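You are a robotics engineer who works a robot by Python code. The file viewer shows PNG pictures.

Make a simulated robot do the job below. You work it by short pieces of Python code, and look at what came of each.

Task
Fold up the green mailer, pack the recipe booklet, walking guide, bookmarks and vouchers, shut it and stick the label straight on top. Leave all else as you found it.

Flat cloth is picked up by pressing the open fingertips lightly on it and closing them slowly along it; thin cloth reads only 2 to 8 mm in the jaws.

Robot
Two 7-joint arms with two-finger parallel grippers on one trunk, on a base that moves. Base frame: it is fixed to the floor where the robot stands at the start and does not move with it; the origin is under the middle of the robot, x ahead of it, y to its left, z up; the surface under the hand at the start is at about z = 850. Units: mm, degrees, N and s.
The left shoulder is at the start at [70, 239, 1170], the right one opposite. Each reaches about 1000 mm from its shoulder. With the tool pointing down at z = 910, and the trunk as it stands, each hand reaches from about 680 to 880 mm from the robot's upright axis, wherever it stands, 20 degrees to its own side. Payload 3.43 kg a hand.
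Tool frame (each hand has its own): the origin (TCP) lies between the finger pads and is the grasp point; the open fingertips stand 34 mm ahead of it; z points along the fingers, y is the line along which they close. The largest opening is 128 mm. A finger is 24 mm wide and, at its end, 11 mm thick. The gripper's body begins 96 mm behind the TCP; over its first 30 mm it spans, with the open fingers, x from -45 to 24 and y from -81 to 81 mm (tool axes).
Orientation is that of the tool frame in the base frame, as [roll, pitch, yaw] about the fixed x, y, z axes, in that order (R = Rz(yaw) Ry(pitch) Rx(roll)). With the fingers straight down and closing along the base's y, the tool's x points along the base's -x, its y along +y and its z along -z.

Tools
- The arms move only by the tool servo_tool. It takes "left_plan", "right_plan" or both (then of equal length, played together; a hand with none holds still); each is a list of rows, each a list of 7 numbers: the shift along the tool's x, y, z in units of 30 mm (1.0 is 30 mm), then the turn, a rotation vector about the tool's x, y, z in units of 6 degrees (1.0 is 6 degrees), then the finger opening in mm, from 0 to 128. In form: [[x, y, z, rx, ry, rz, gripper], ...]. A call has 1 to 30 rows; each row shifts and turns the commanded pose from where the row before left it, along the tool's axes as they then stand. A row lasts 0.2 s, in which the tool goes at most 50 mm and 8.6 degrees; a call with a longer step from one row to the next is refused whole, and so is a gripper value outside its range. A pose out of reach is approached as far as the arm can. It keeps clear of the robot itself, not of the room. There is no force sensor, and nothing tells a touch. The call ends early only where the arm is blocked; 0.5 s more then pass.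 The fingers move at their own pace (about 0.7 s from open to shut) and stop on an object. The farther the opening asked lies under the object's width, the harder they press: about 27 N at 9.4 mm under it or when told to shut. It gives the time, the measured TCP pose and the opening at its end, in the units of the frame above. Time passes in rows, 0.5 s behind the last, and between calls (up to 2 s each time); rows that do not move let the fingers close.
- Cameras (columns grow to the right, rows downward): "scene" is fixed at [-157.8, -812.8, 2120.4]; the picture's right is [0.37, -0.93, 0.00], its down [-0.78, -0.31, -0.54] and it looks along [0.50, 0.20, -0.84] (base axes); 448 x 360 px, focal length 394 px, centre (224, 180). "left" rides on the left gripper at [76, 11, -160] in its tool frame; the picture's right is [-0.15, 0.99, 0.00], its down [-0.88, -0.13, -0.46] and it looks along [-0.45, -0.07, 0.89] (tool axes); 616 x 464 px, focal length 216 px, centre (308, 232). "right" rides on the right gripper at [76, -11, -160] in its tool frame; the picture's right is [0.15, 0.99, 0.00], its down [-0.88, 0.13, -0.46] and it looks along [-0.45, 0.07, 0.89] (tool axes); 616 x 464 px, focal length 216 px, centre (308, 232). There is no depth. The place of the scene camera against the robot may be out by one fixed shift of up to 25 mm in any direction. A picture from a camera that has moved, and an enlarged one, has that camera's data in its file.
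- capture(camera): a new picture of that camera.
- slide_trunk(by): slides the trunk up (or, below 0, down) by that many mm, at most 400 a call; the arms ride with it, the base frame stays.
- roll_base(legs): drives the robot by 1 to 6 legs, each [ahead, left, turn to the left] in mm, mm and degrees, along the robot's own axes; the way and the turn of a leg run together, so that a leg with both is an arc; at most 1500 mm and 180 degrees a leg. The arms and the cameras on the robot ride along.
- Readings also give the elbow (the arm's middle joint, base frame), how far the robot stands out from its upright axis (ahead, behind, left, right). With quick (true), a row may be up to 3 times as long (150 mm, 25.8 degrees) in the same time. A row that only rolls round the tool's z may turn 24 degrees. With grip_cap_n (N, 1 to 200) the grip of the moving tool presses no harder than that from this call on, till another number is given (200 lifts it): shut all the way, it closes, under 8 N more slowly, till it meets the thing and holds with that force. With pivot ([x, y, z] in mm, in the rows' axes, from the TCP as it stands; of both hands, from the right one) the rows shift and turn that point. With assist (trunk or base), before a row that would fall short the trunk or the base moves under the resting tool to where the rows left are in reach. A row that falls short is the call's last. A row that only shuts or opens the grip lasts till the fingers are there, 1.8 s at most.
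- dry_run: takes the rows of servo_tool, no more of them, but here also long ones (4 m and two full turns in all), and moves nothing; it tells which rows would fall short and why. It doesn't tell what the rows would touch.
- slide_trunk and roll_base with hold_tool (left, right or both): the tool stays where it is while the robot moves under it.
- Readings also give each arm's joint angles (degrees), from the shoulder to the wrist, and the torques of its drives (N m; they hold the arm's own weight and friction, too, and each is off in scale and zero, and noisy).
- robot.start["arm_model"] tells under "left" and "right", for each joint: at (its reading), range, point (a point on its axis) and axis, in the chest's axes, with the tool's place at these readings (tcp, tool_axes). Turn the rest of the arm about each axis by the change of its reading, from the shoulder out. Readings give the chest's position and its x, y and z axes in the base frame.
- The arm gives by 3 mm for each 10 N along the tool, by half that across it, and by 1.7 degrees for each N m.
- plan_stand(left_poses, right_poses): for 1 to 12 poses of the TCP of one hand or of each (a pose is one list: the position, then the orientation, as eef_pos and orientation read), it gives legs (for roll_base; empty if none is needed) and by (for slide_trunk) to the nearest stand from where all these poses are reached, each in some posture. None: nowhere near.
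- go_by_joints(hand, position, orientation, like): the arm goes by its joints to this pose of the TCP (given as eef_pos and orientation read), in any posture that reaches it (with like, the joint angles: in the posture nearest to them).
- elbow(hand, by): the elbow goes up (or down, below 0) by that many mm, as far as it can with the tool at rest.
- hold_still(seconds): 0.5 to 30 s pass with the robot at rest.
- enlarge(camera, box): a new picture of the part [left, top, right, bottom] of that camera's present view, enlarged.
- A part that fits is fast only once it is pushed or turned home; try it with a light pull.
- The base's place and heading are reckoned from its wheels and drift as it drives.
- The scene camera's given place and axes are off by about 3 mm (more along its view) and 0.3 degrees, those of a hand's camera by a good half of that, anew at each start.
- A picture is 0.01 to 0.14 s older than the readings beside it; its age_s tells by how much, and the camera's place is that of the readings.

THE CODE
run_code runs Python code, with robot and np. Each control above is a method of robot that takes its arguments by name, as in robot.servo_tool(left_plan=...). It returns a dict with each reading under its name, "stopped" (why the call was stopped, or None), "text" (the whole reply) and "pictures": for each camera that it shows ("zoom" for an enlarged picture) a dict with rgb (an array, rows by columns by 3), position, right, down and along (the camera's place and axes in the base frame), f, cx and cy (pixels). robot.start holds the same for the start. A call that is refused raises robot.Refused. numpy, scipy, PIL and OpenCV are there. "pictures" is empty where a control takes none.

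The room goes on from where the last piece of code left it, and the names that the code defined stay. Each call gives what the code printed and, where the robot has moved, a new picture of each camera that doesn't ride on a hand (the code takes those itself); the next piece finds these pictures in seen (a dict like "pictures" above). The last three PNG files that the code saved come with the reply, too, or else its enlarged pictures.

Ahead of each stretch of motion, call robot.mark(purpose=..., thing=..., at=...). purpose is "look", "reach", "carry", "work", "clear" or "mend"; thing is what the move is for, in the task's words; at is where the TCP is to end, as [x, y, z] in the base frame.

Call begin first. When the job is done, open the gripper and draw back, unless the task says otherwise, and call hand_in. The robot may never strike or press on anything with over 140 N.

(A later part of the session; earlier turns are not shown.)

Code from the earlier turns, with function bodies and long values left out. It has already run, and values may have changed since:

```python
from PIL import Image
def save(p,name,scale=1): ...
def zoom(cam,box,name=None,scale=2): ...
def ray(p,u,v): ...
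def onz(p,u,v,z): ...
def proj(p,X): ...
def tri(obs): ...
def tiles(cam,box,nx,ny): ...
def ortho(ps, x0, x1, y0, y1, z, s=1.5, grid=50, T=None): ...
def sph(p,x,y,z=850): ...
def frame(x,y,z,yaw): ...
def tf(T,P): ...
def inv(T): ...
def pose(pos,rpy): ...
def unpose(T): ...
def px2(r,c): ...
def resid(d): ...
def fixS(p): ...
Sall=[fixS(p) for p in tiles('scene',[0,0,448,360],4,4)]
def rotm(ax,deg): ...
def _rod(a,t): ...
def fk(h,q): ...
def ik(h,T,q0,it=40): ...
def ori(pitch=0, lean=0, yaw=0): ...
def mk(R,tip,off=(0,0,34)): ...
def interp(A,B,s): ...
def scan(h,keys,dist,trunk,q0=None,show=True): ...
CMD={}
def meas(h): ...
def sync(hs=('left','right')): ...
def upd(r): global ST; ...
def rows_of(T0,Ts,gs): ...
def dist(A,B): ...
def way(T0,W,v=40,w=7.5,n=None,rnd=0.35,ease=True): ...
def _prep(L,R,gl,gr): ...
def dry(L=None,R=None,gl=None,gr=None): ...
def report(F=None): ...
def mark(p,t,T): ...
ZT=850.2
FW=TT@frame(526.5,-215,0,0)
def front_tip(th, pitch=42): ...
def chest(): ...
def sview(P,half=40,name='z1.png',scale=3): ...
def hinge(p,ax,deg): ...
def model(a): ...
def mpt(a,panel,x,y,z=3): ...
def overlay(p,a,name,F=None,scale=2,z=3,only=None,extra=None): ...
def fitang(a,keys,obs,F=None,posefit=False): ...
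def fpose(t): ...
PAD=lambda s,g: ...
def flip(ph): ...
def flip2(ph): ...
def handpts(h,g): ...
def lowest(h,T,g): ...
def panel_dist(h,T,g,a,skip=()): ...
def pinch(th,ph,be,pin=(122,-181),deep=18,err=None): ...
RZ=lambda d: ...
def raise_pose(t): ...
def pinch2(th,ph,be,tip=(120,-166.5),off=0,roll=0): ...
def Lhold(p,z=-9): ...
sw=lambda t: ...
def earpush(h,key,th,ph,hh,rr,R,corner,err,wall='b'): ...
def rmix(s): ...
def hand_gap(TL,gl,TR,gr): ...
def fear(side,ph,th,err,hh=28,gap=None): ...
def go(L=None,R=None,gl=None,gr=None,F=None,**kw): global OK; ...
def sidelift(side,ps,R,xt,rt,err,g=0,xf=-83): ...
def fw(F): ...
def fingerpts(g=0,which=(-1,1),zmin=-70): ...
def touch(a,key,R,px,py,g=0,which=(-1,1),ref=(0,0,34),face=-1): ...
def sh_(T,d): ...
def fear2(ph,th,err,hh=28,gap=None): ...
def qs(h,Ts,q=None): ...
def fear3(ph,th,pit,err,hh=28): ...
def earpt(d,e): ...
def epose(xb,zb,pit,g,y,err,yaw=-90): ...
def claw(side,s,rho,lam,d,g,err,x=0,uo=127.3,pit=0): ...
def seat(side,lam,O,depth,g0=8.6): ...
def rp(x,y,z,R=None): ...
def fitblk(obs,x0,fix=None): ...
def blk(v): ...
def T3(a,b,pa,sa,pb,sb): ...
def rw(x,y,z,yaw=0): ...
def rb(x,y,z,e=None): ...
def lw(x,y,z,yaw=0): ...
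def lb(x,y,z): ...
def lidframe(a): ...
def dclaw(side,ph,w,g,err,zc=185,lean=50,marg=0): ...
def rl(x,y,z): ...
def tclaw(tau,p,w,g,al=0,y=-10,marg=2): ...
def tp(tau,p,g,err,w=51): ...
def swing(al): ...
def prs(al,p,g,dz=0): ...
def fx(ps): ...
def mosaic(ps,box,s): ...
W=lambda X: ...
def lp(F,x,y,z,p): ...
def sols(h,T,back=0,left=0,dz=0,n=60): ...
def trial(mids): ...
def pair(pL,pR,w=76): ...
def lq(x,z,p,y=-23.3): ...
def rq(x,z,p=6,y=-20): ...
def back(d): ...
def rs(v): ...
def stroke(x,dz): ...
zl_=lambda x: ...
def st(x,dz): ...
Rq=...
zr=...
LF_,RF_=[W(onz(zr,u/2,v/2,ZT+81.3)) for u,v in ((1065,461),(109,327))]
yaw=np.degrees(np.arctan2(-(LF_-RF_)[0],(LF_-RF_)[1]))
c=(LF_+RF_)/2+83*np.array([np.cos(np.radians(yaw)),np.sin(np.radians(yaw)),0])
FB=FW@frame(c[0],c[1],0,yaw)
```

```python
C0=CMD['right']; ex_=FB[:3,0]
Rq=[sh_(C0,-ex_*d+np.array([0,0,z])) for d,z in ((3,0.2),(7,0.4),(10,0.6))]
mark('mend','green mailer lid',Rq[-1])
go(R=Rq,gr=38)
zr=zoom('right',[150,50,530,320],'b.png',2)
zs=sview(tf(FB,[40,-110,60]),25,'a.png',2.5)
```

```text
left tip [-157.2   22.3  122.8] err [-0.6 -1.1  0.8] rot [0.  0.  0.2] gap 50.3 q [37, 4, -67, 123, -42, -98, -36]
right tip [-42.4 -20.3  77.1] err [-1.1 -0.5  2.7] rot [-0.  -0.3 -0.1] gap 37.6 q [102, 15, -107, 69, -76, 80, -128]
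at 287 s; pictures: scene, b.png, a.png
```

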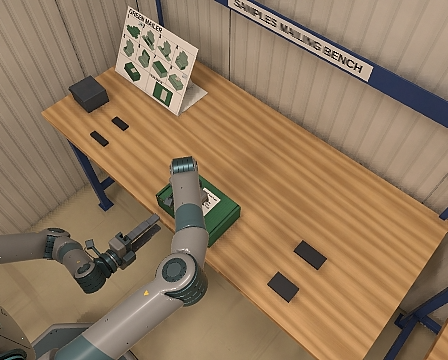

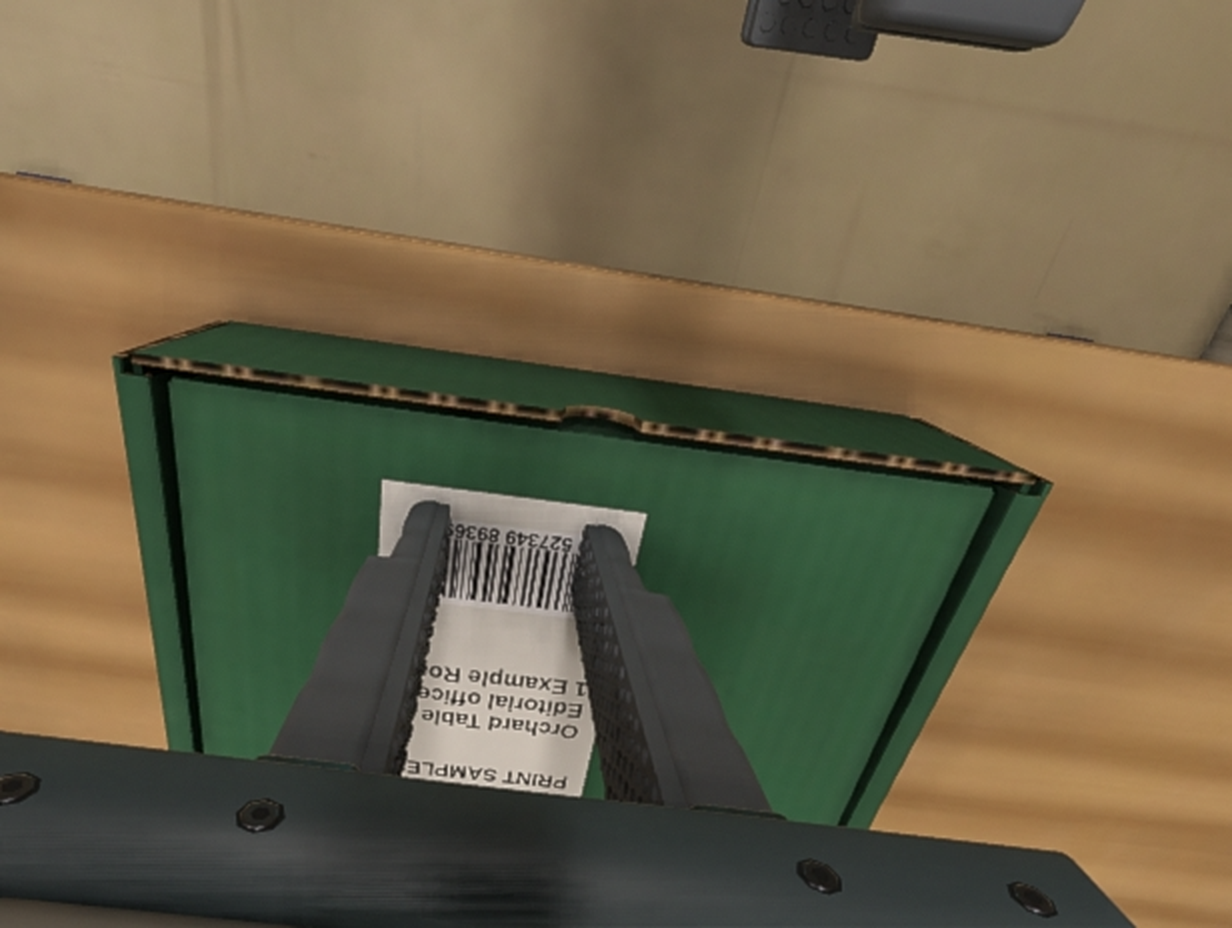

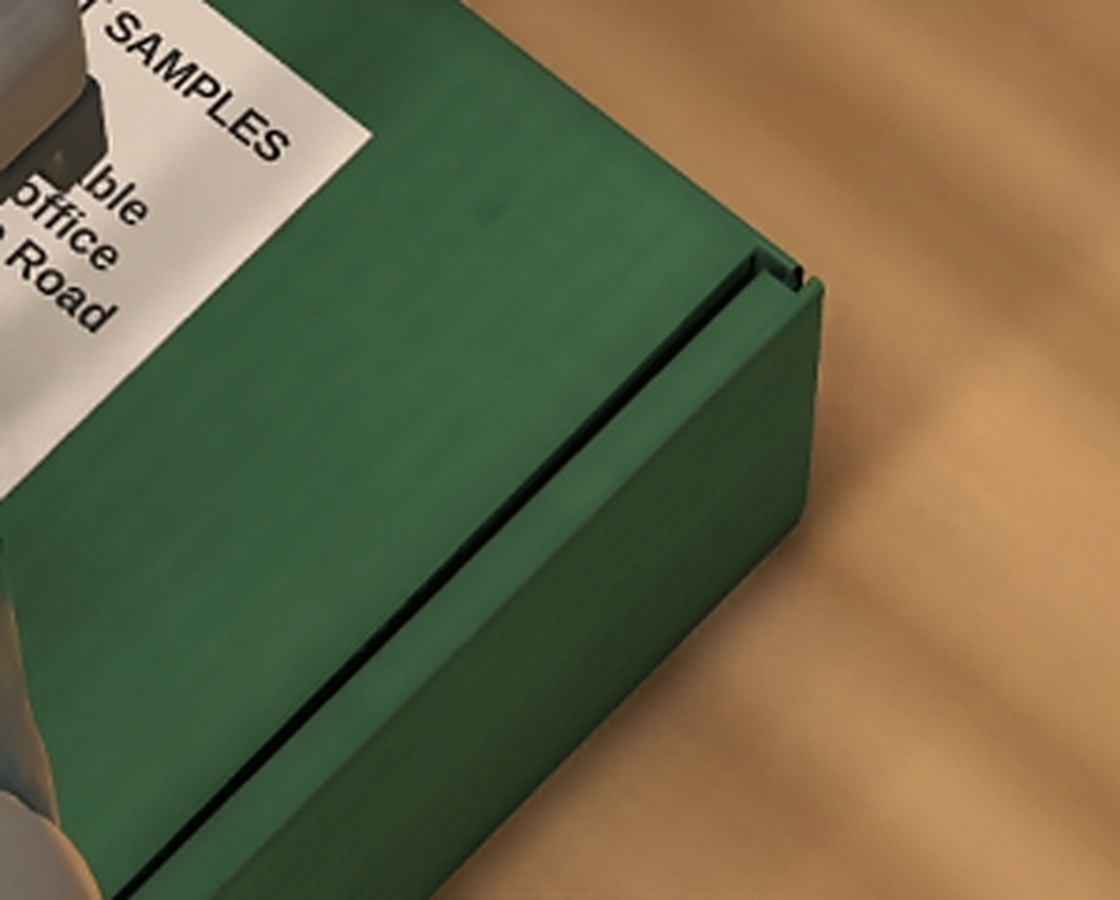

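```python
Rend=FB@mk(ori(14,0,0),[10,-150,225]); Lend=FB@mk(ori(78,0,-90),[-185,50,165])
Rq=way(CMD['right'],[sh_(CMD['right'],[0,0,70]),Rend],v=32,w=6)
Lq=way(CMD['left'],[Lend],n=len(Rq))
gr=[38,38,50,62,74,86]; gl=[50,50,60,70,80]
print(len(Rq),[hand_gap(a_,70,b_,70) for a_,b_ in zip(Lq,Rq)])
if 'every row' in dry(L=Lq,R=Rq,gl=gl,gr=gr)['text']:
    mark('clear','green mailer',Rend)
    go(L=Lq,R=Rq,gl=gl,gr=gr)
    SP=robot.capture(camera='scene')['pictures']['scene']
    zs=sview(tf(FB,[0,0,60]),55,'a.png',2.5)
    Lp=robot.capture(camera='left')['pictures']['left']; zl=zoom('left',[170,110,390,320],'b.png',2)
    Rp=robot.capture(camera='right')['pictures']['right']
    tl=tiles('right',[280,10,600,260],2,2)
    o=ortho(tl,-110,110,-150,150,79,s=4,T=FB,grid=20); Image.fromarray(o).save('c.png')
```

```text
9 [96, 102, 107, 120, 138, 160, 184, 209, 220]
DRY 9 every row is in reach
left tip [-184.8   48.8  166. ] err [ 0.2 -1.4  1. ] rot [ 0.  -0.   0.3] gap 79.8 q [31, -2, -56, 133, -40, -101, -54]
right tip [   8.7 -151.6  225. ] err [-1.4 -1.6  0. ] rot [ 0.1 -0.2 -0.3] gap 86.2 q [112, 26, -105, 69, -79, 82, -140]
at 289 s; pictures: scene, a.png, b.png, c.png
```

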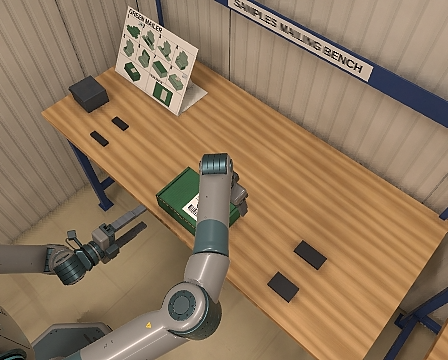

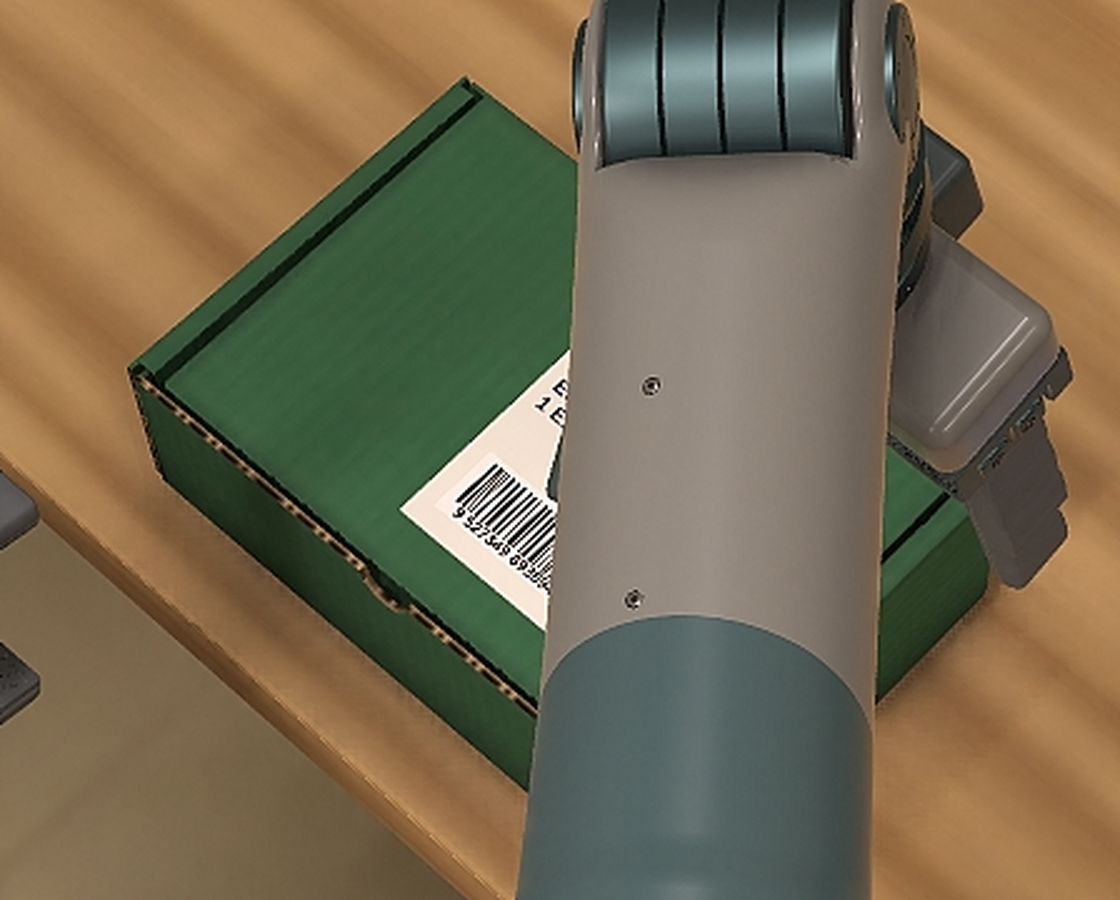

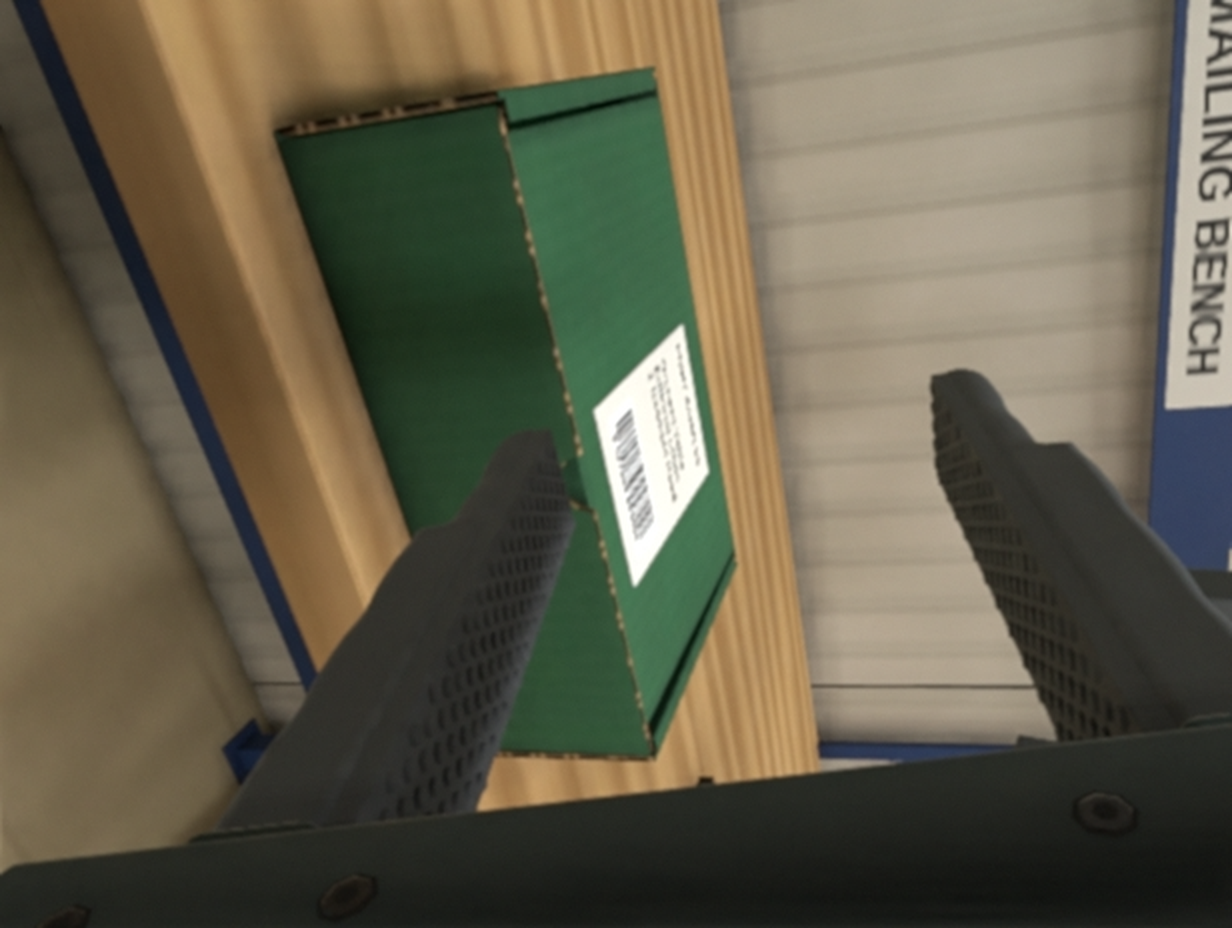

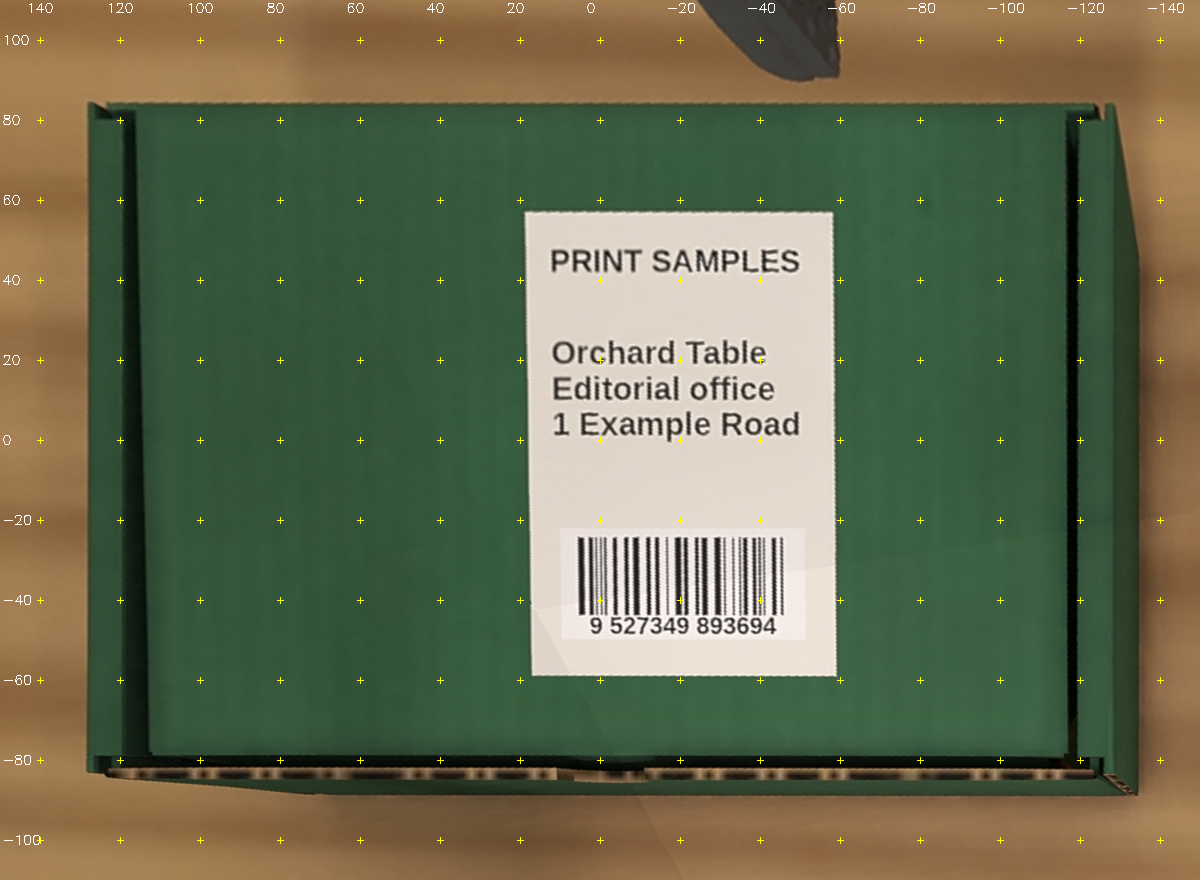

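```python
a0_=robot.start['pictures']['scene']['rgb'].astype(np.uint8); a1_=SP['rgb'].astype(np.uint8)
Image.fromarray(np.hstack([a0_,a1_])).resize((1792,720),Image.LANCZOS).save('a.png')
Image.fromarray(np.hstack([ortho(fx(Sall),-80,620,-700,820,0,s=0.55,T=FW,grid=100),ortho([fixS(q) for q in tiles('scene',[0,0,448,360],4,4)],-80,620,-700,820,0,s=0.55,T=FW,grid=100)])).save('b.png')
zl=zoom('left',[275,180,340,250],'c.png',2)
```

```text
at 289 s; pictures: a.png, b.png, c.png
```

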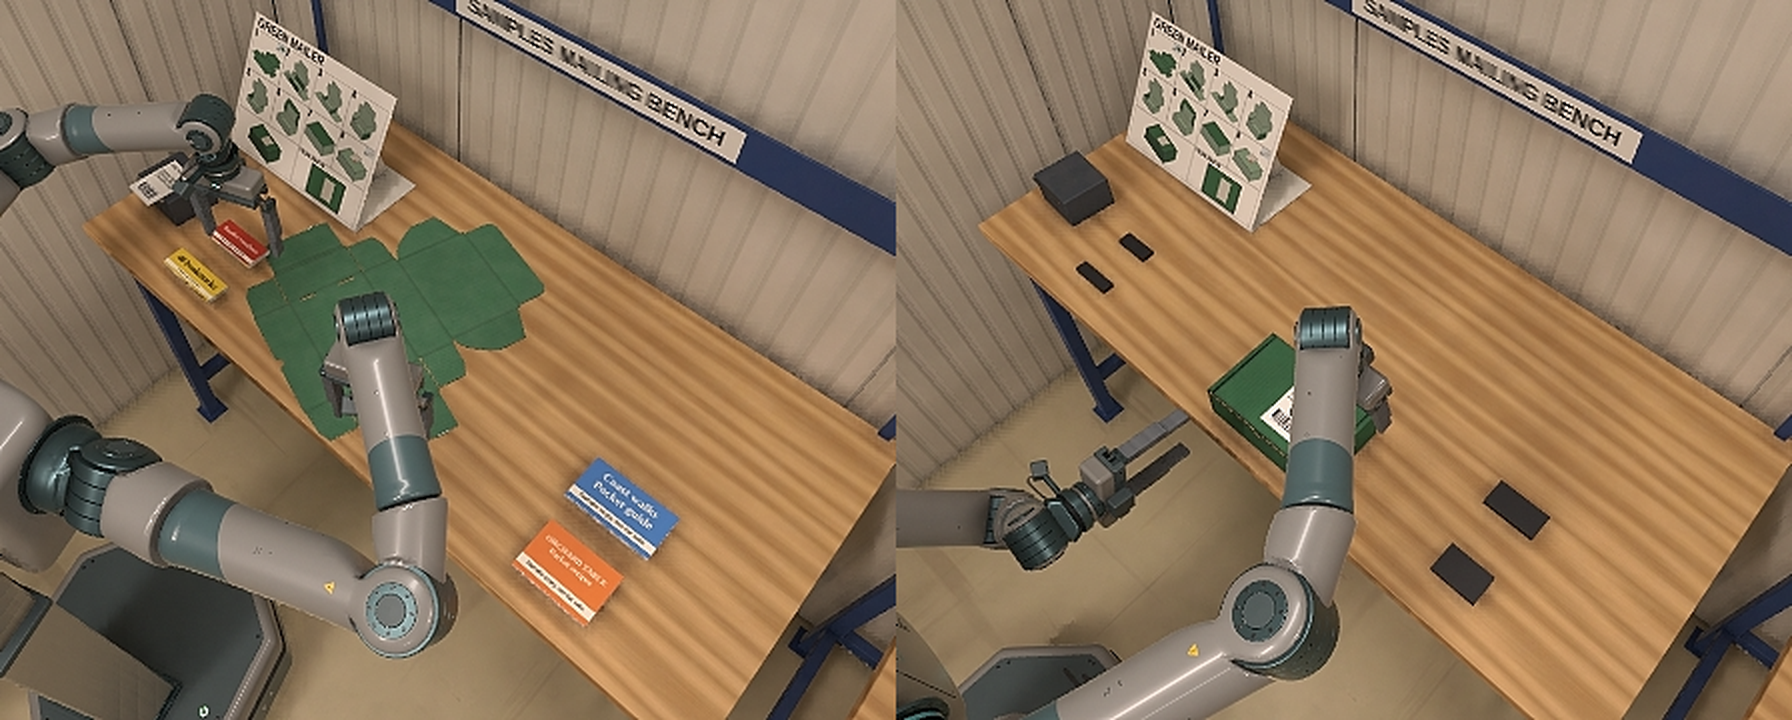

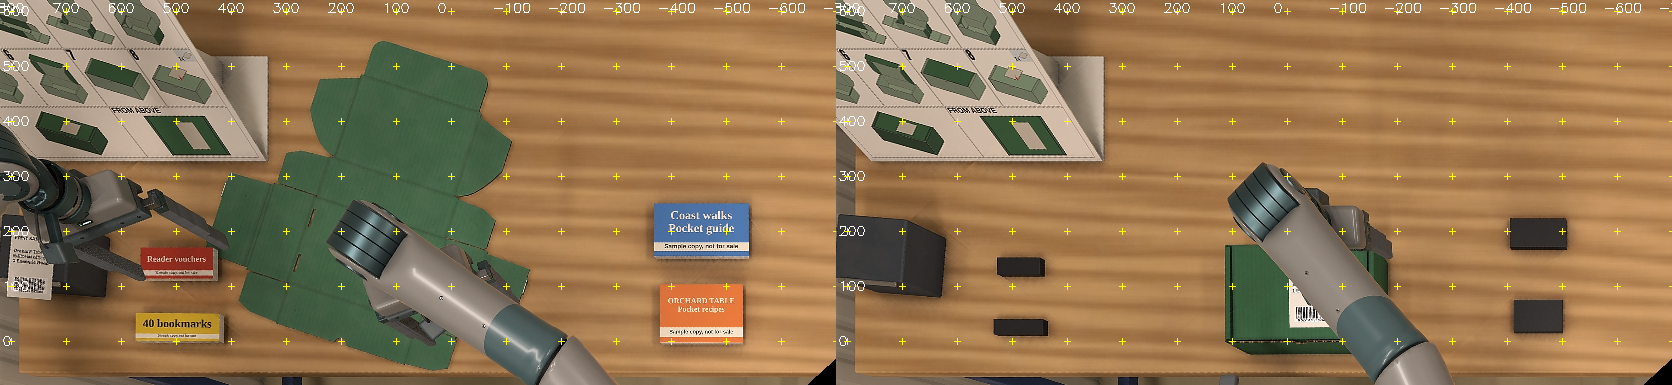

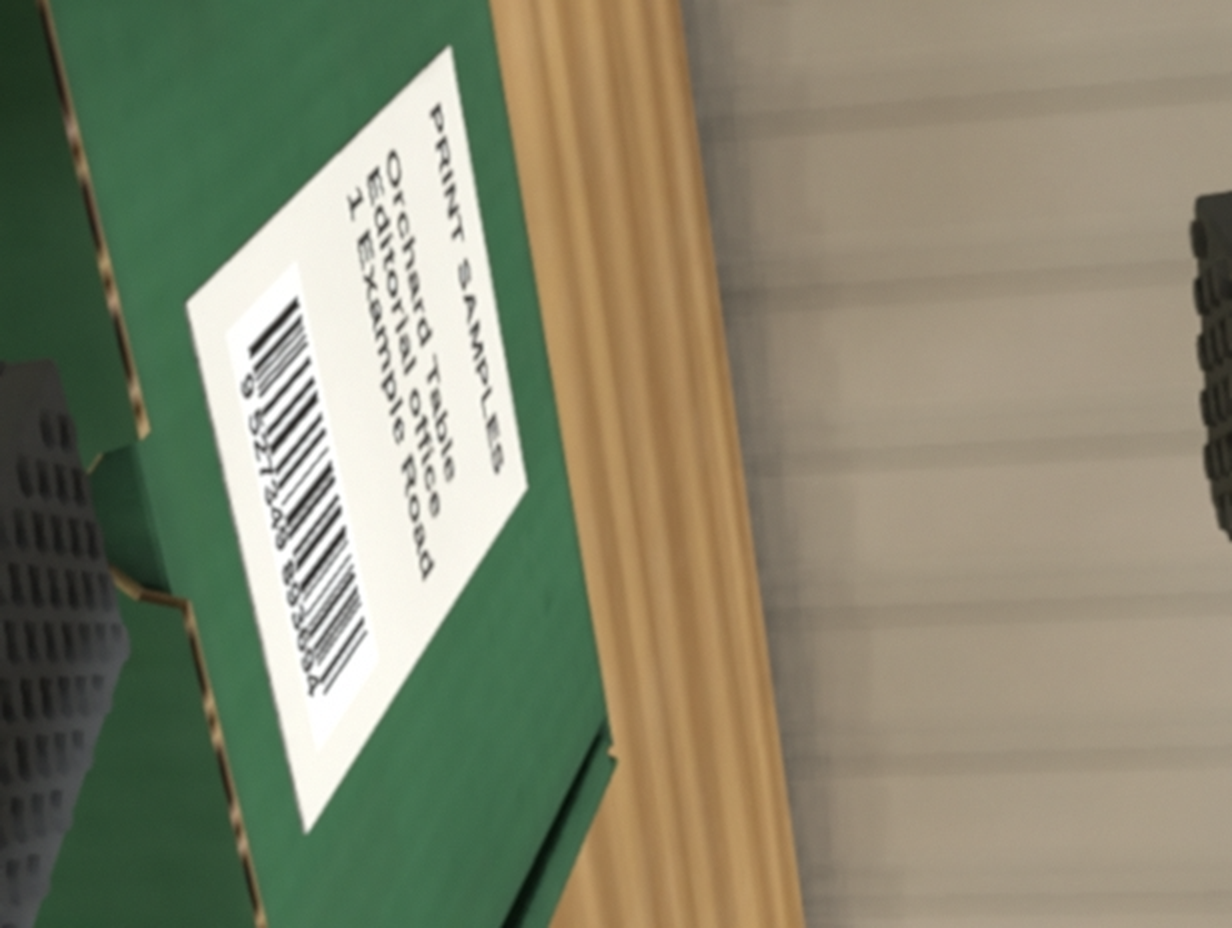

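Request:
hand_in()

```text
Handed in.
```

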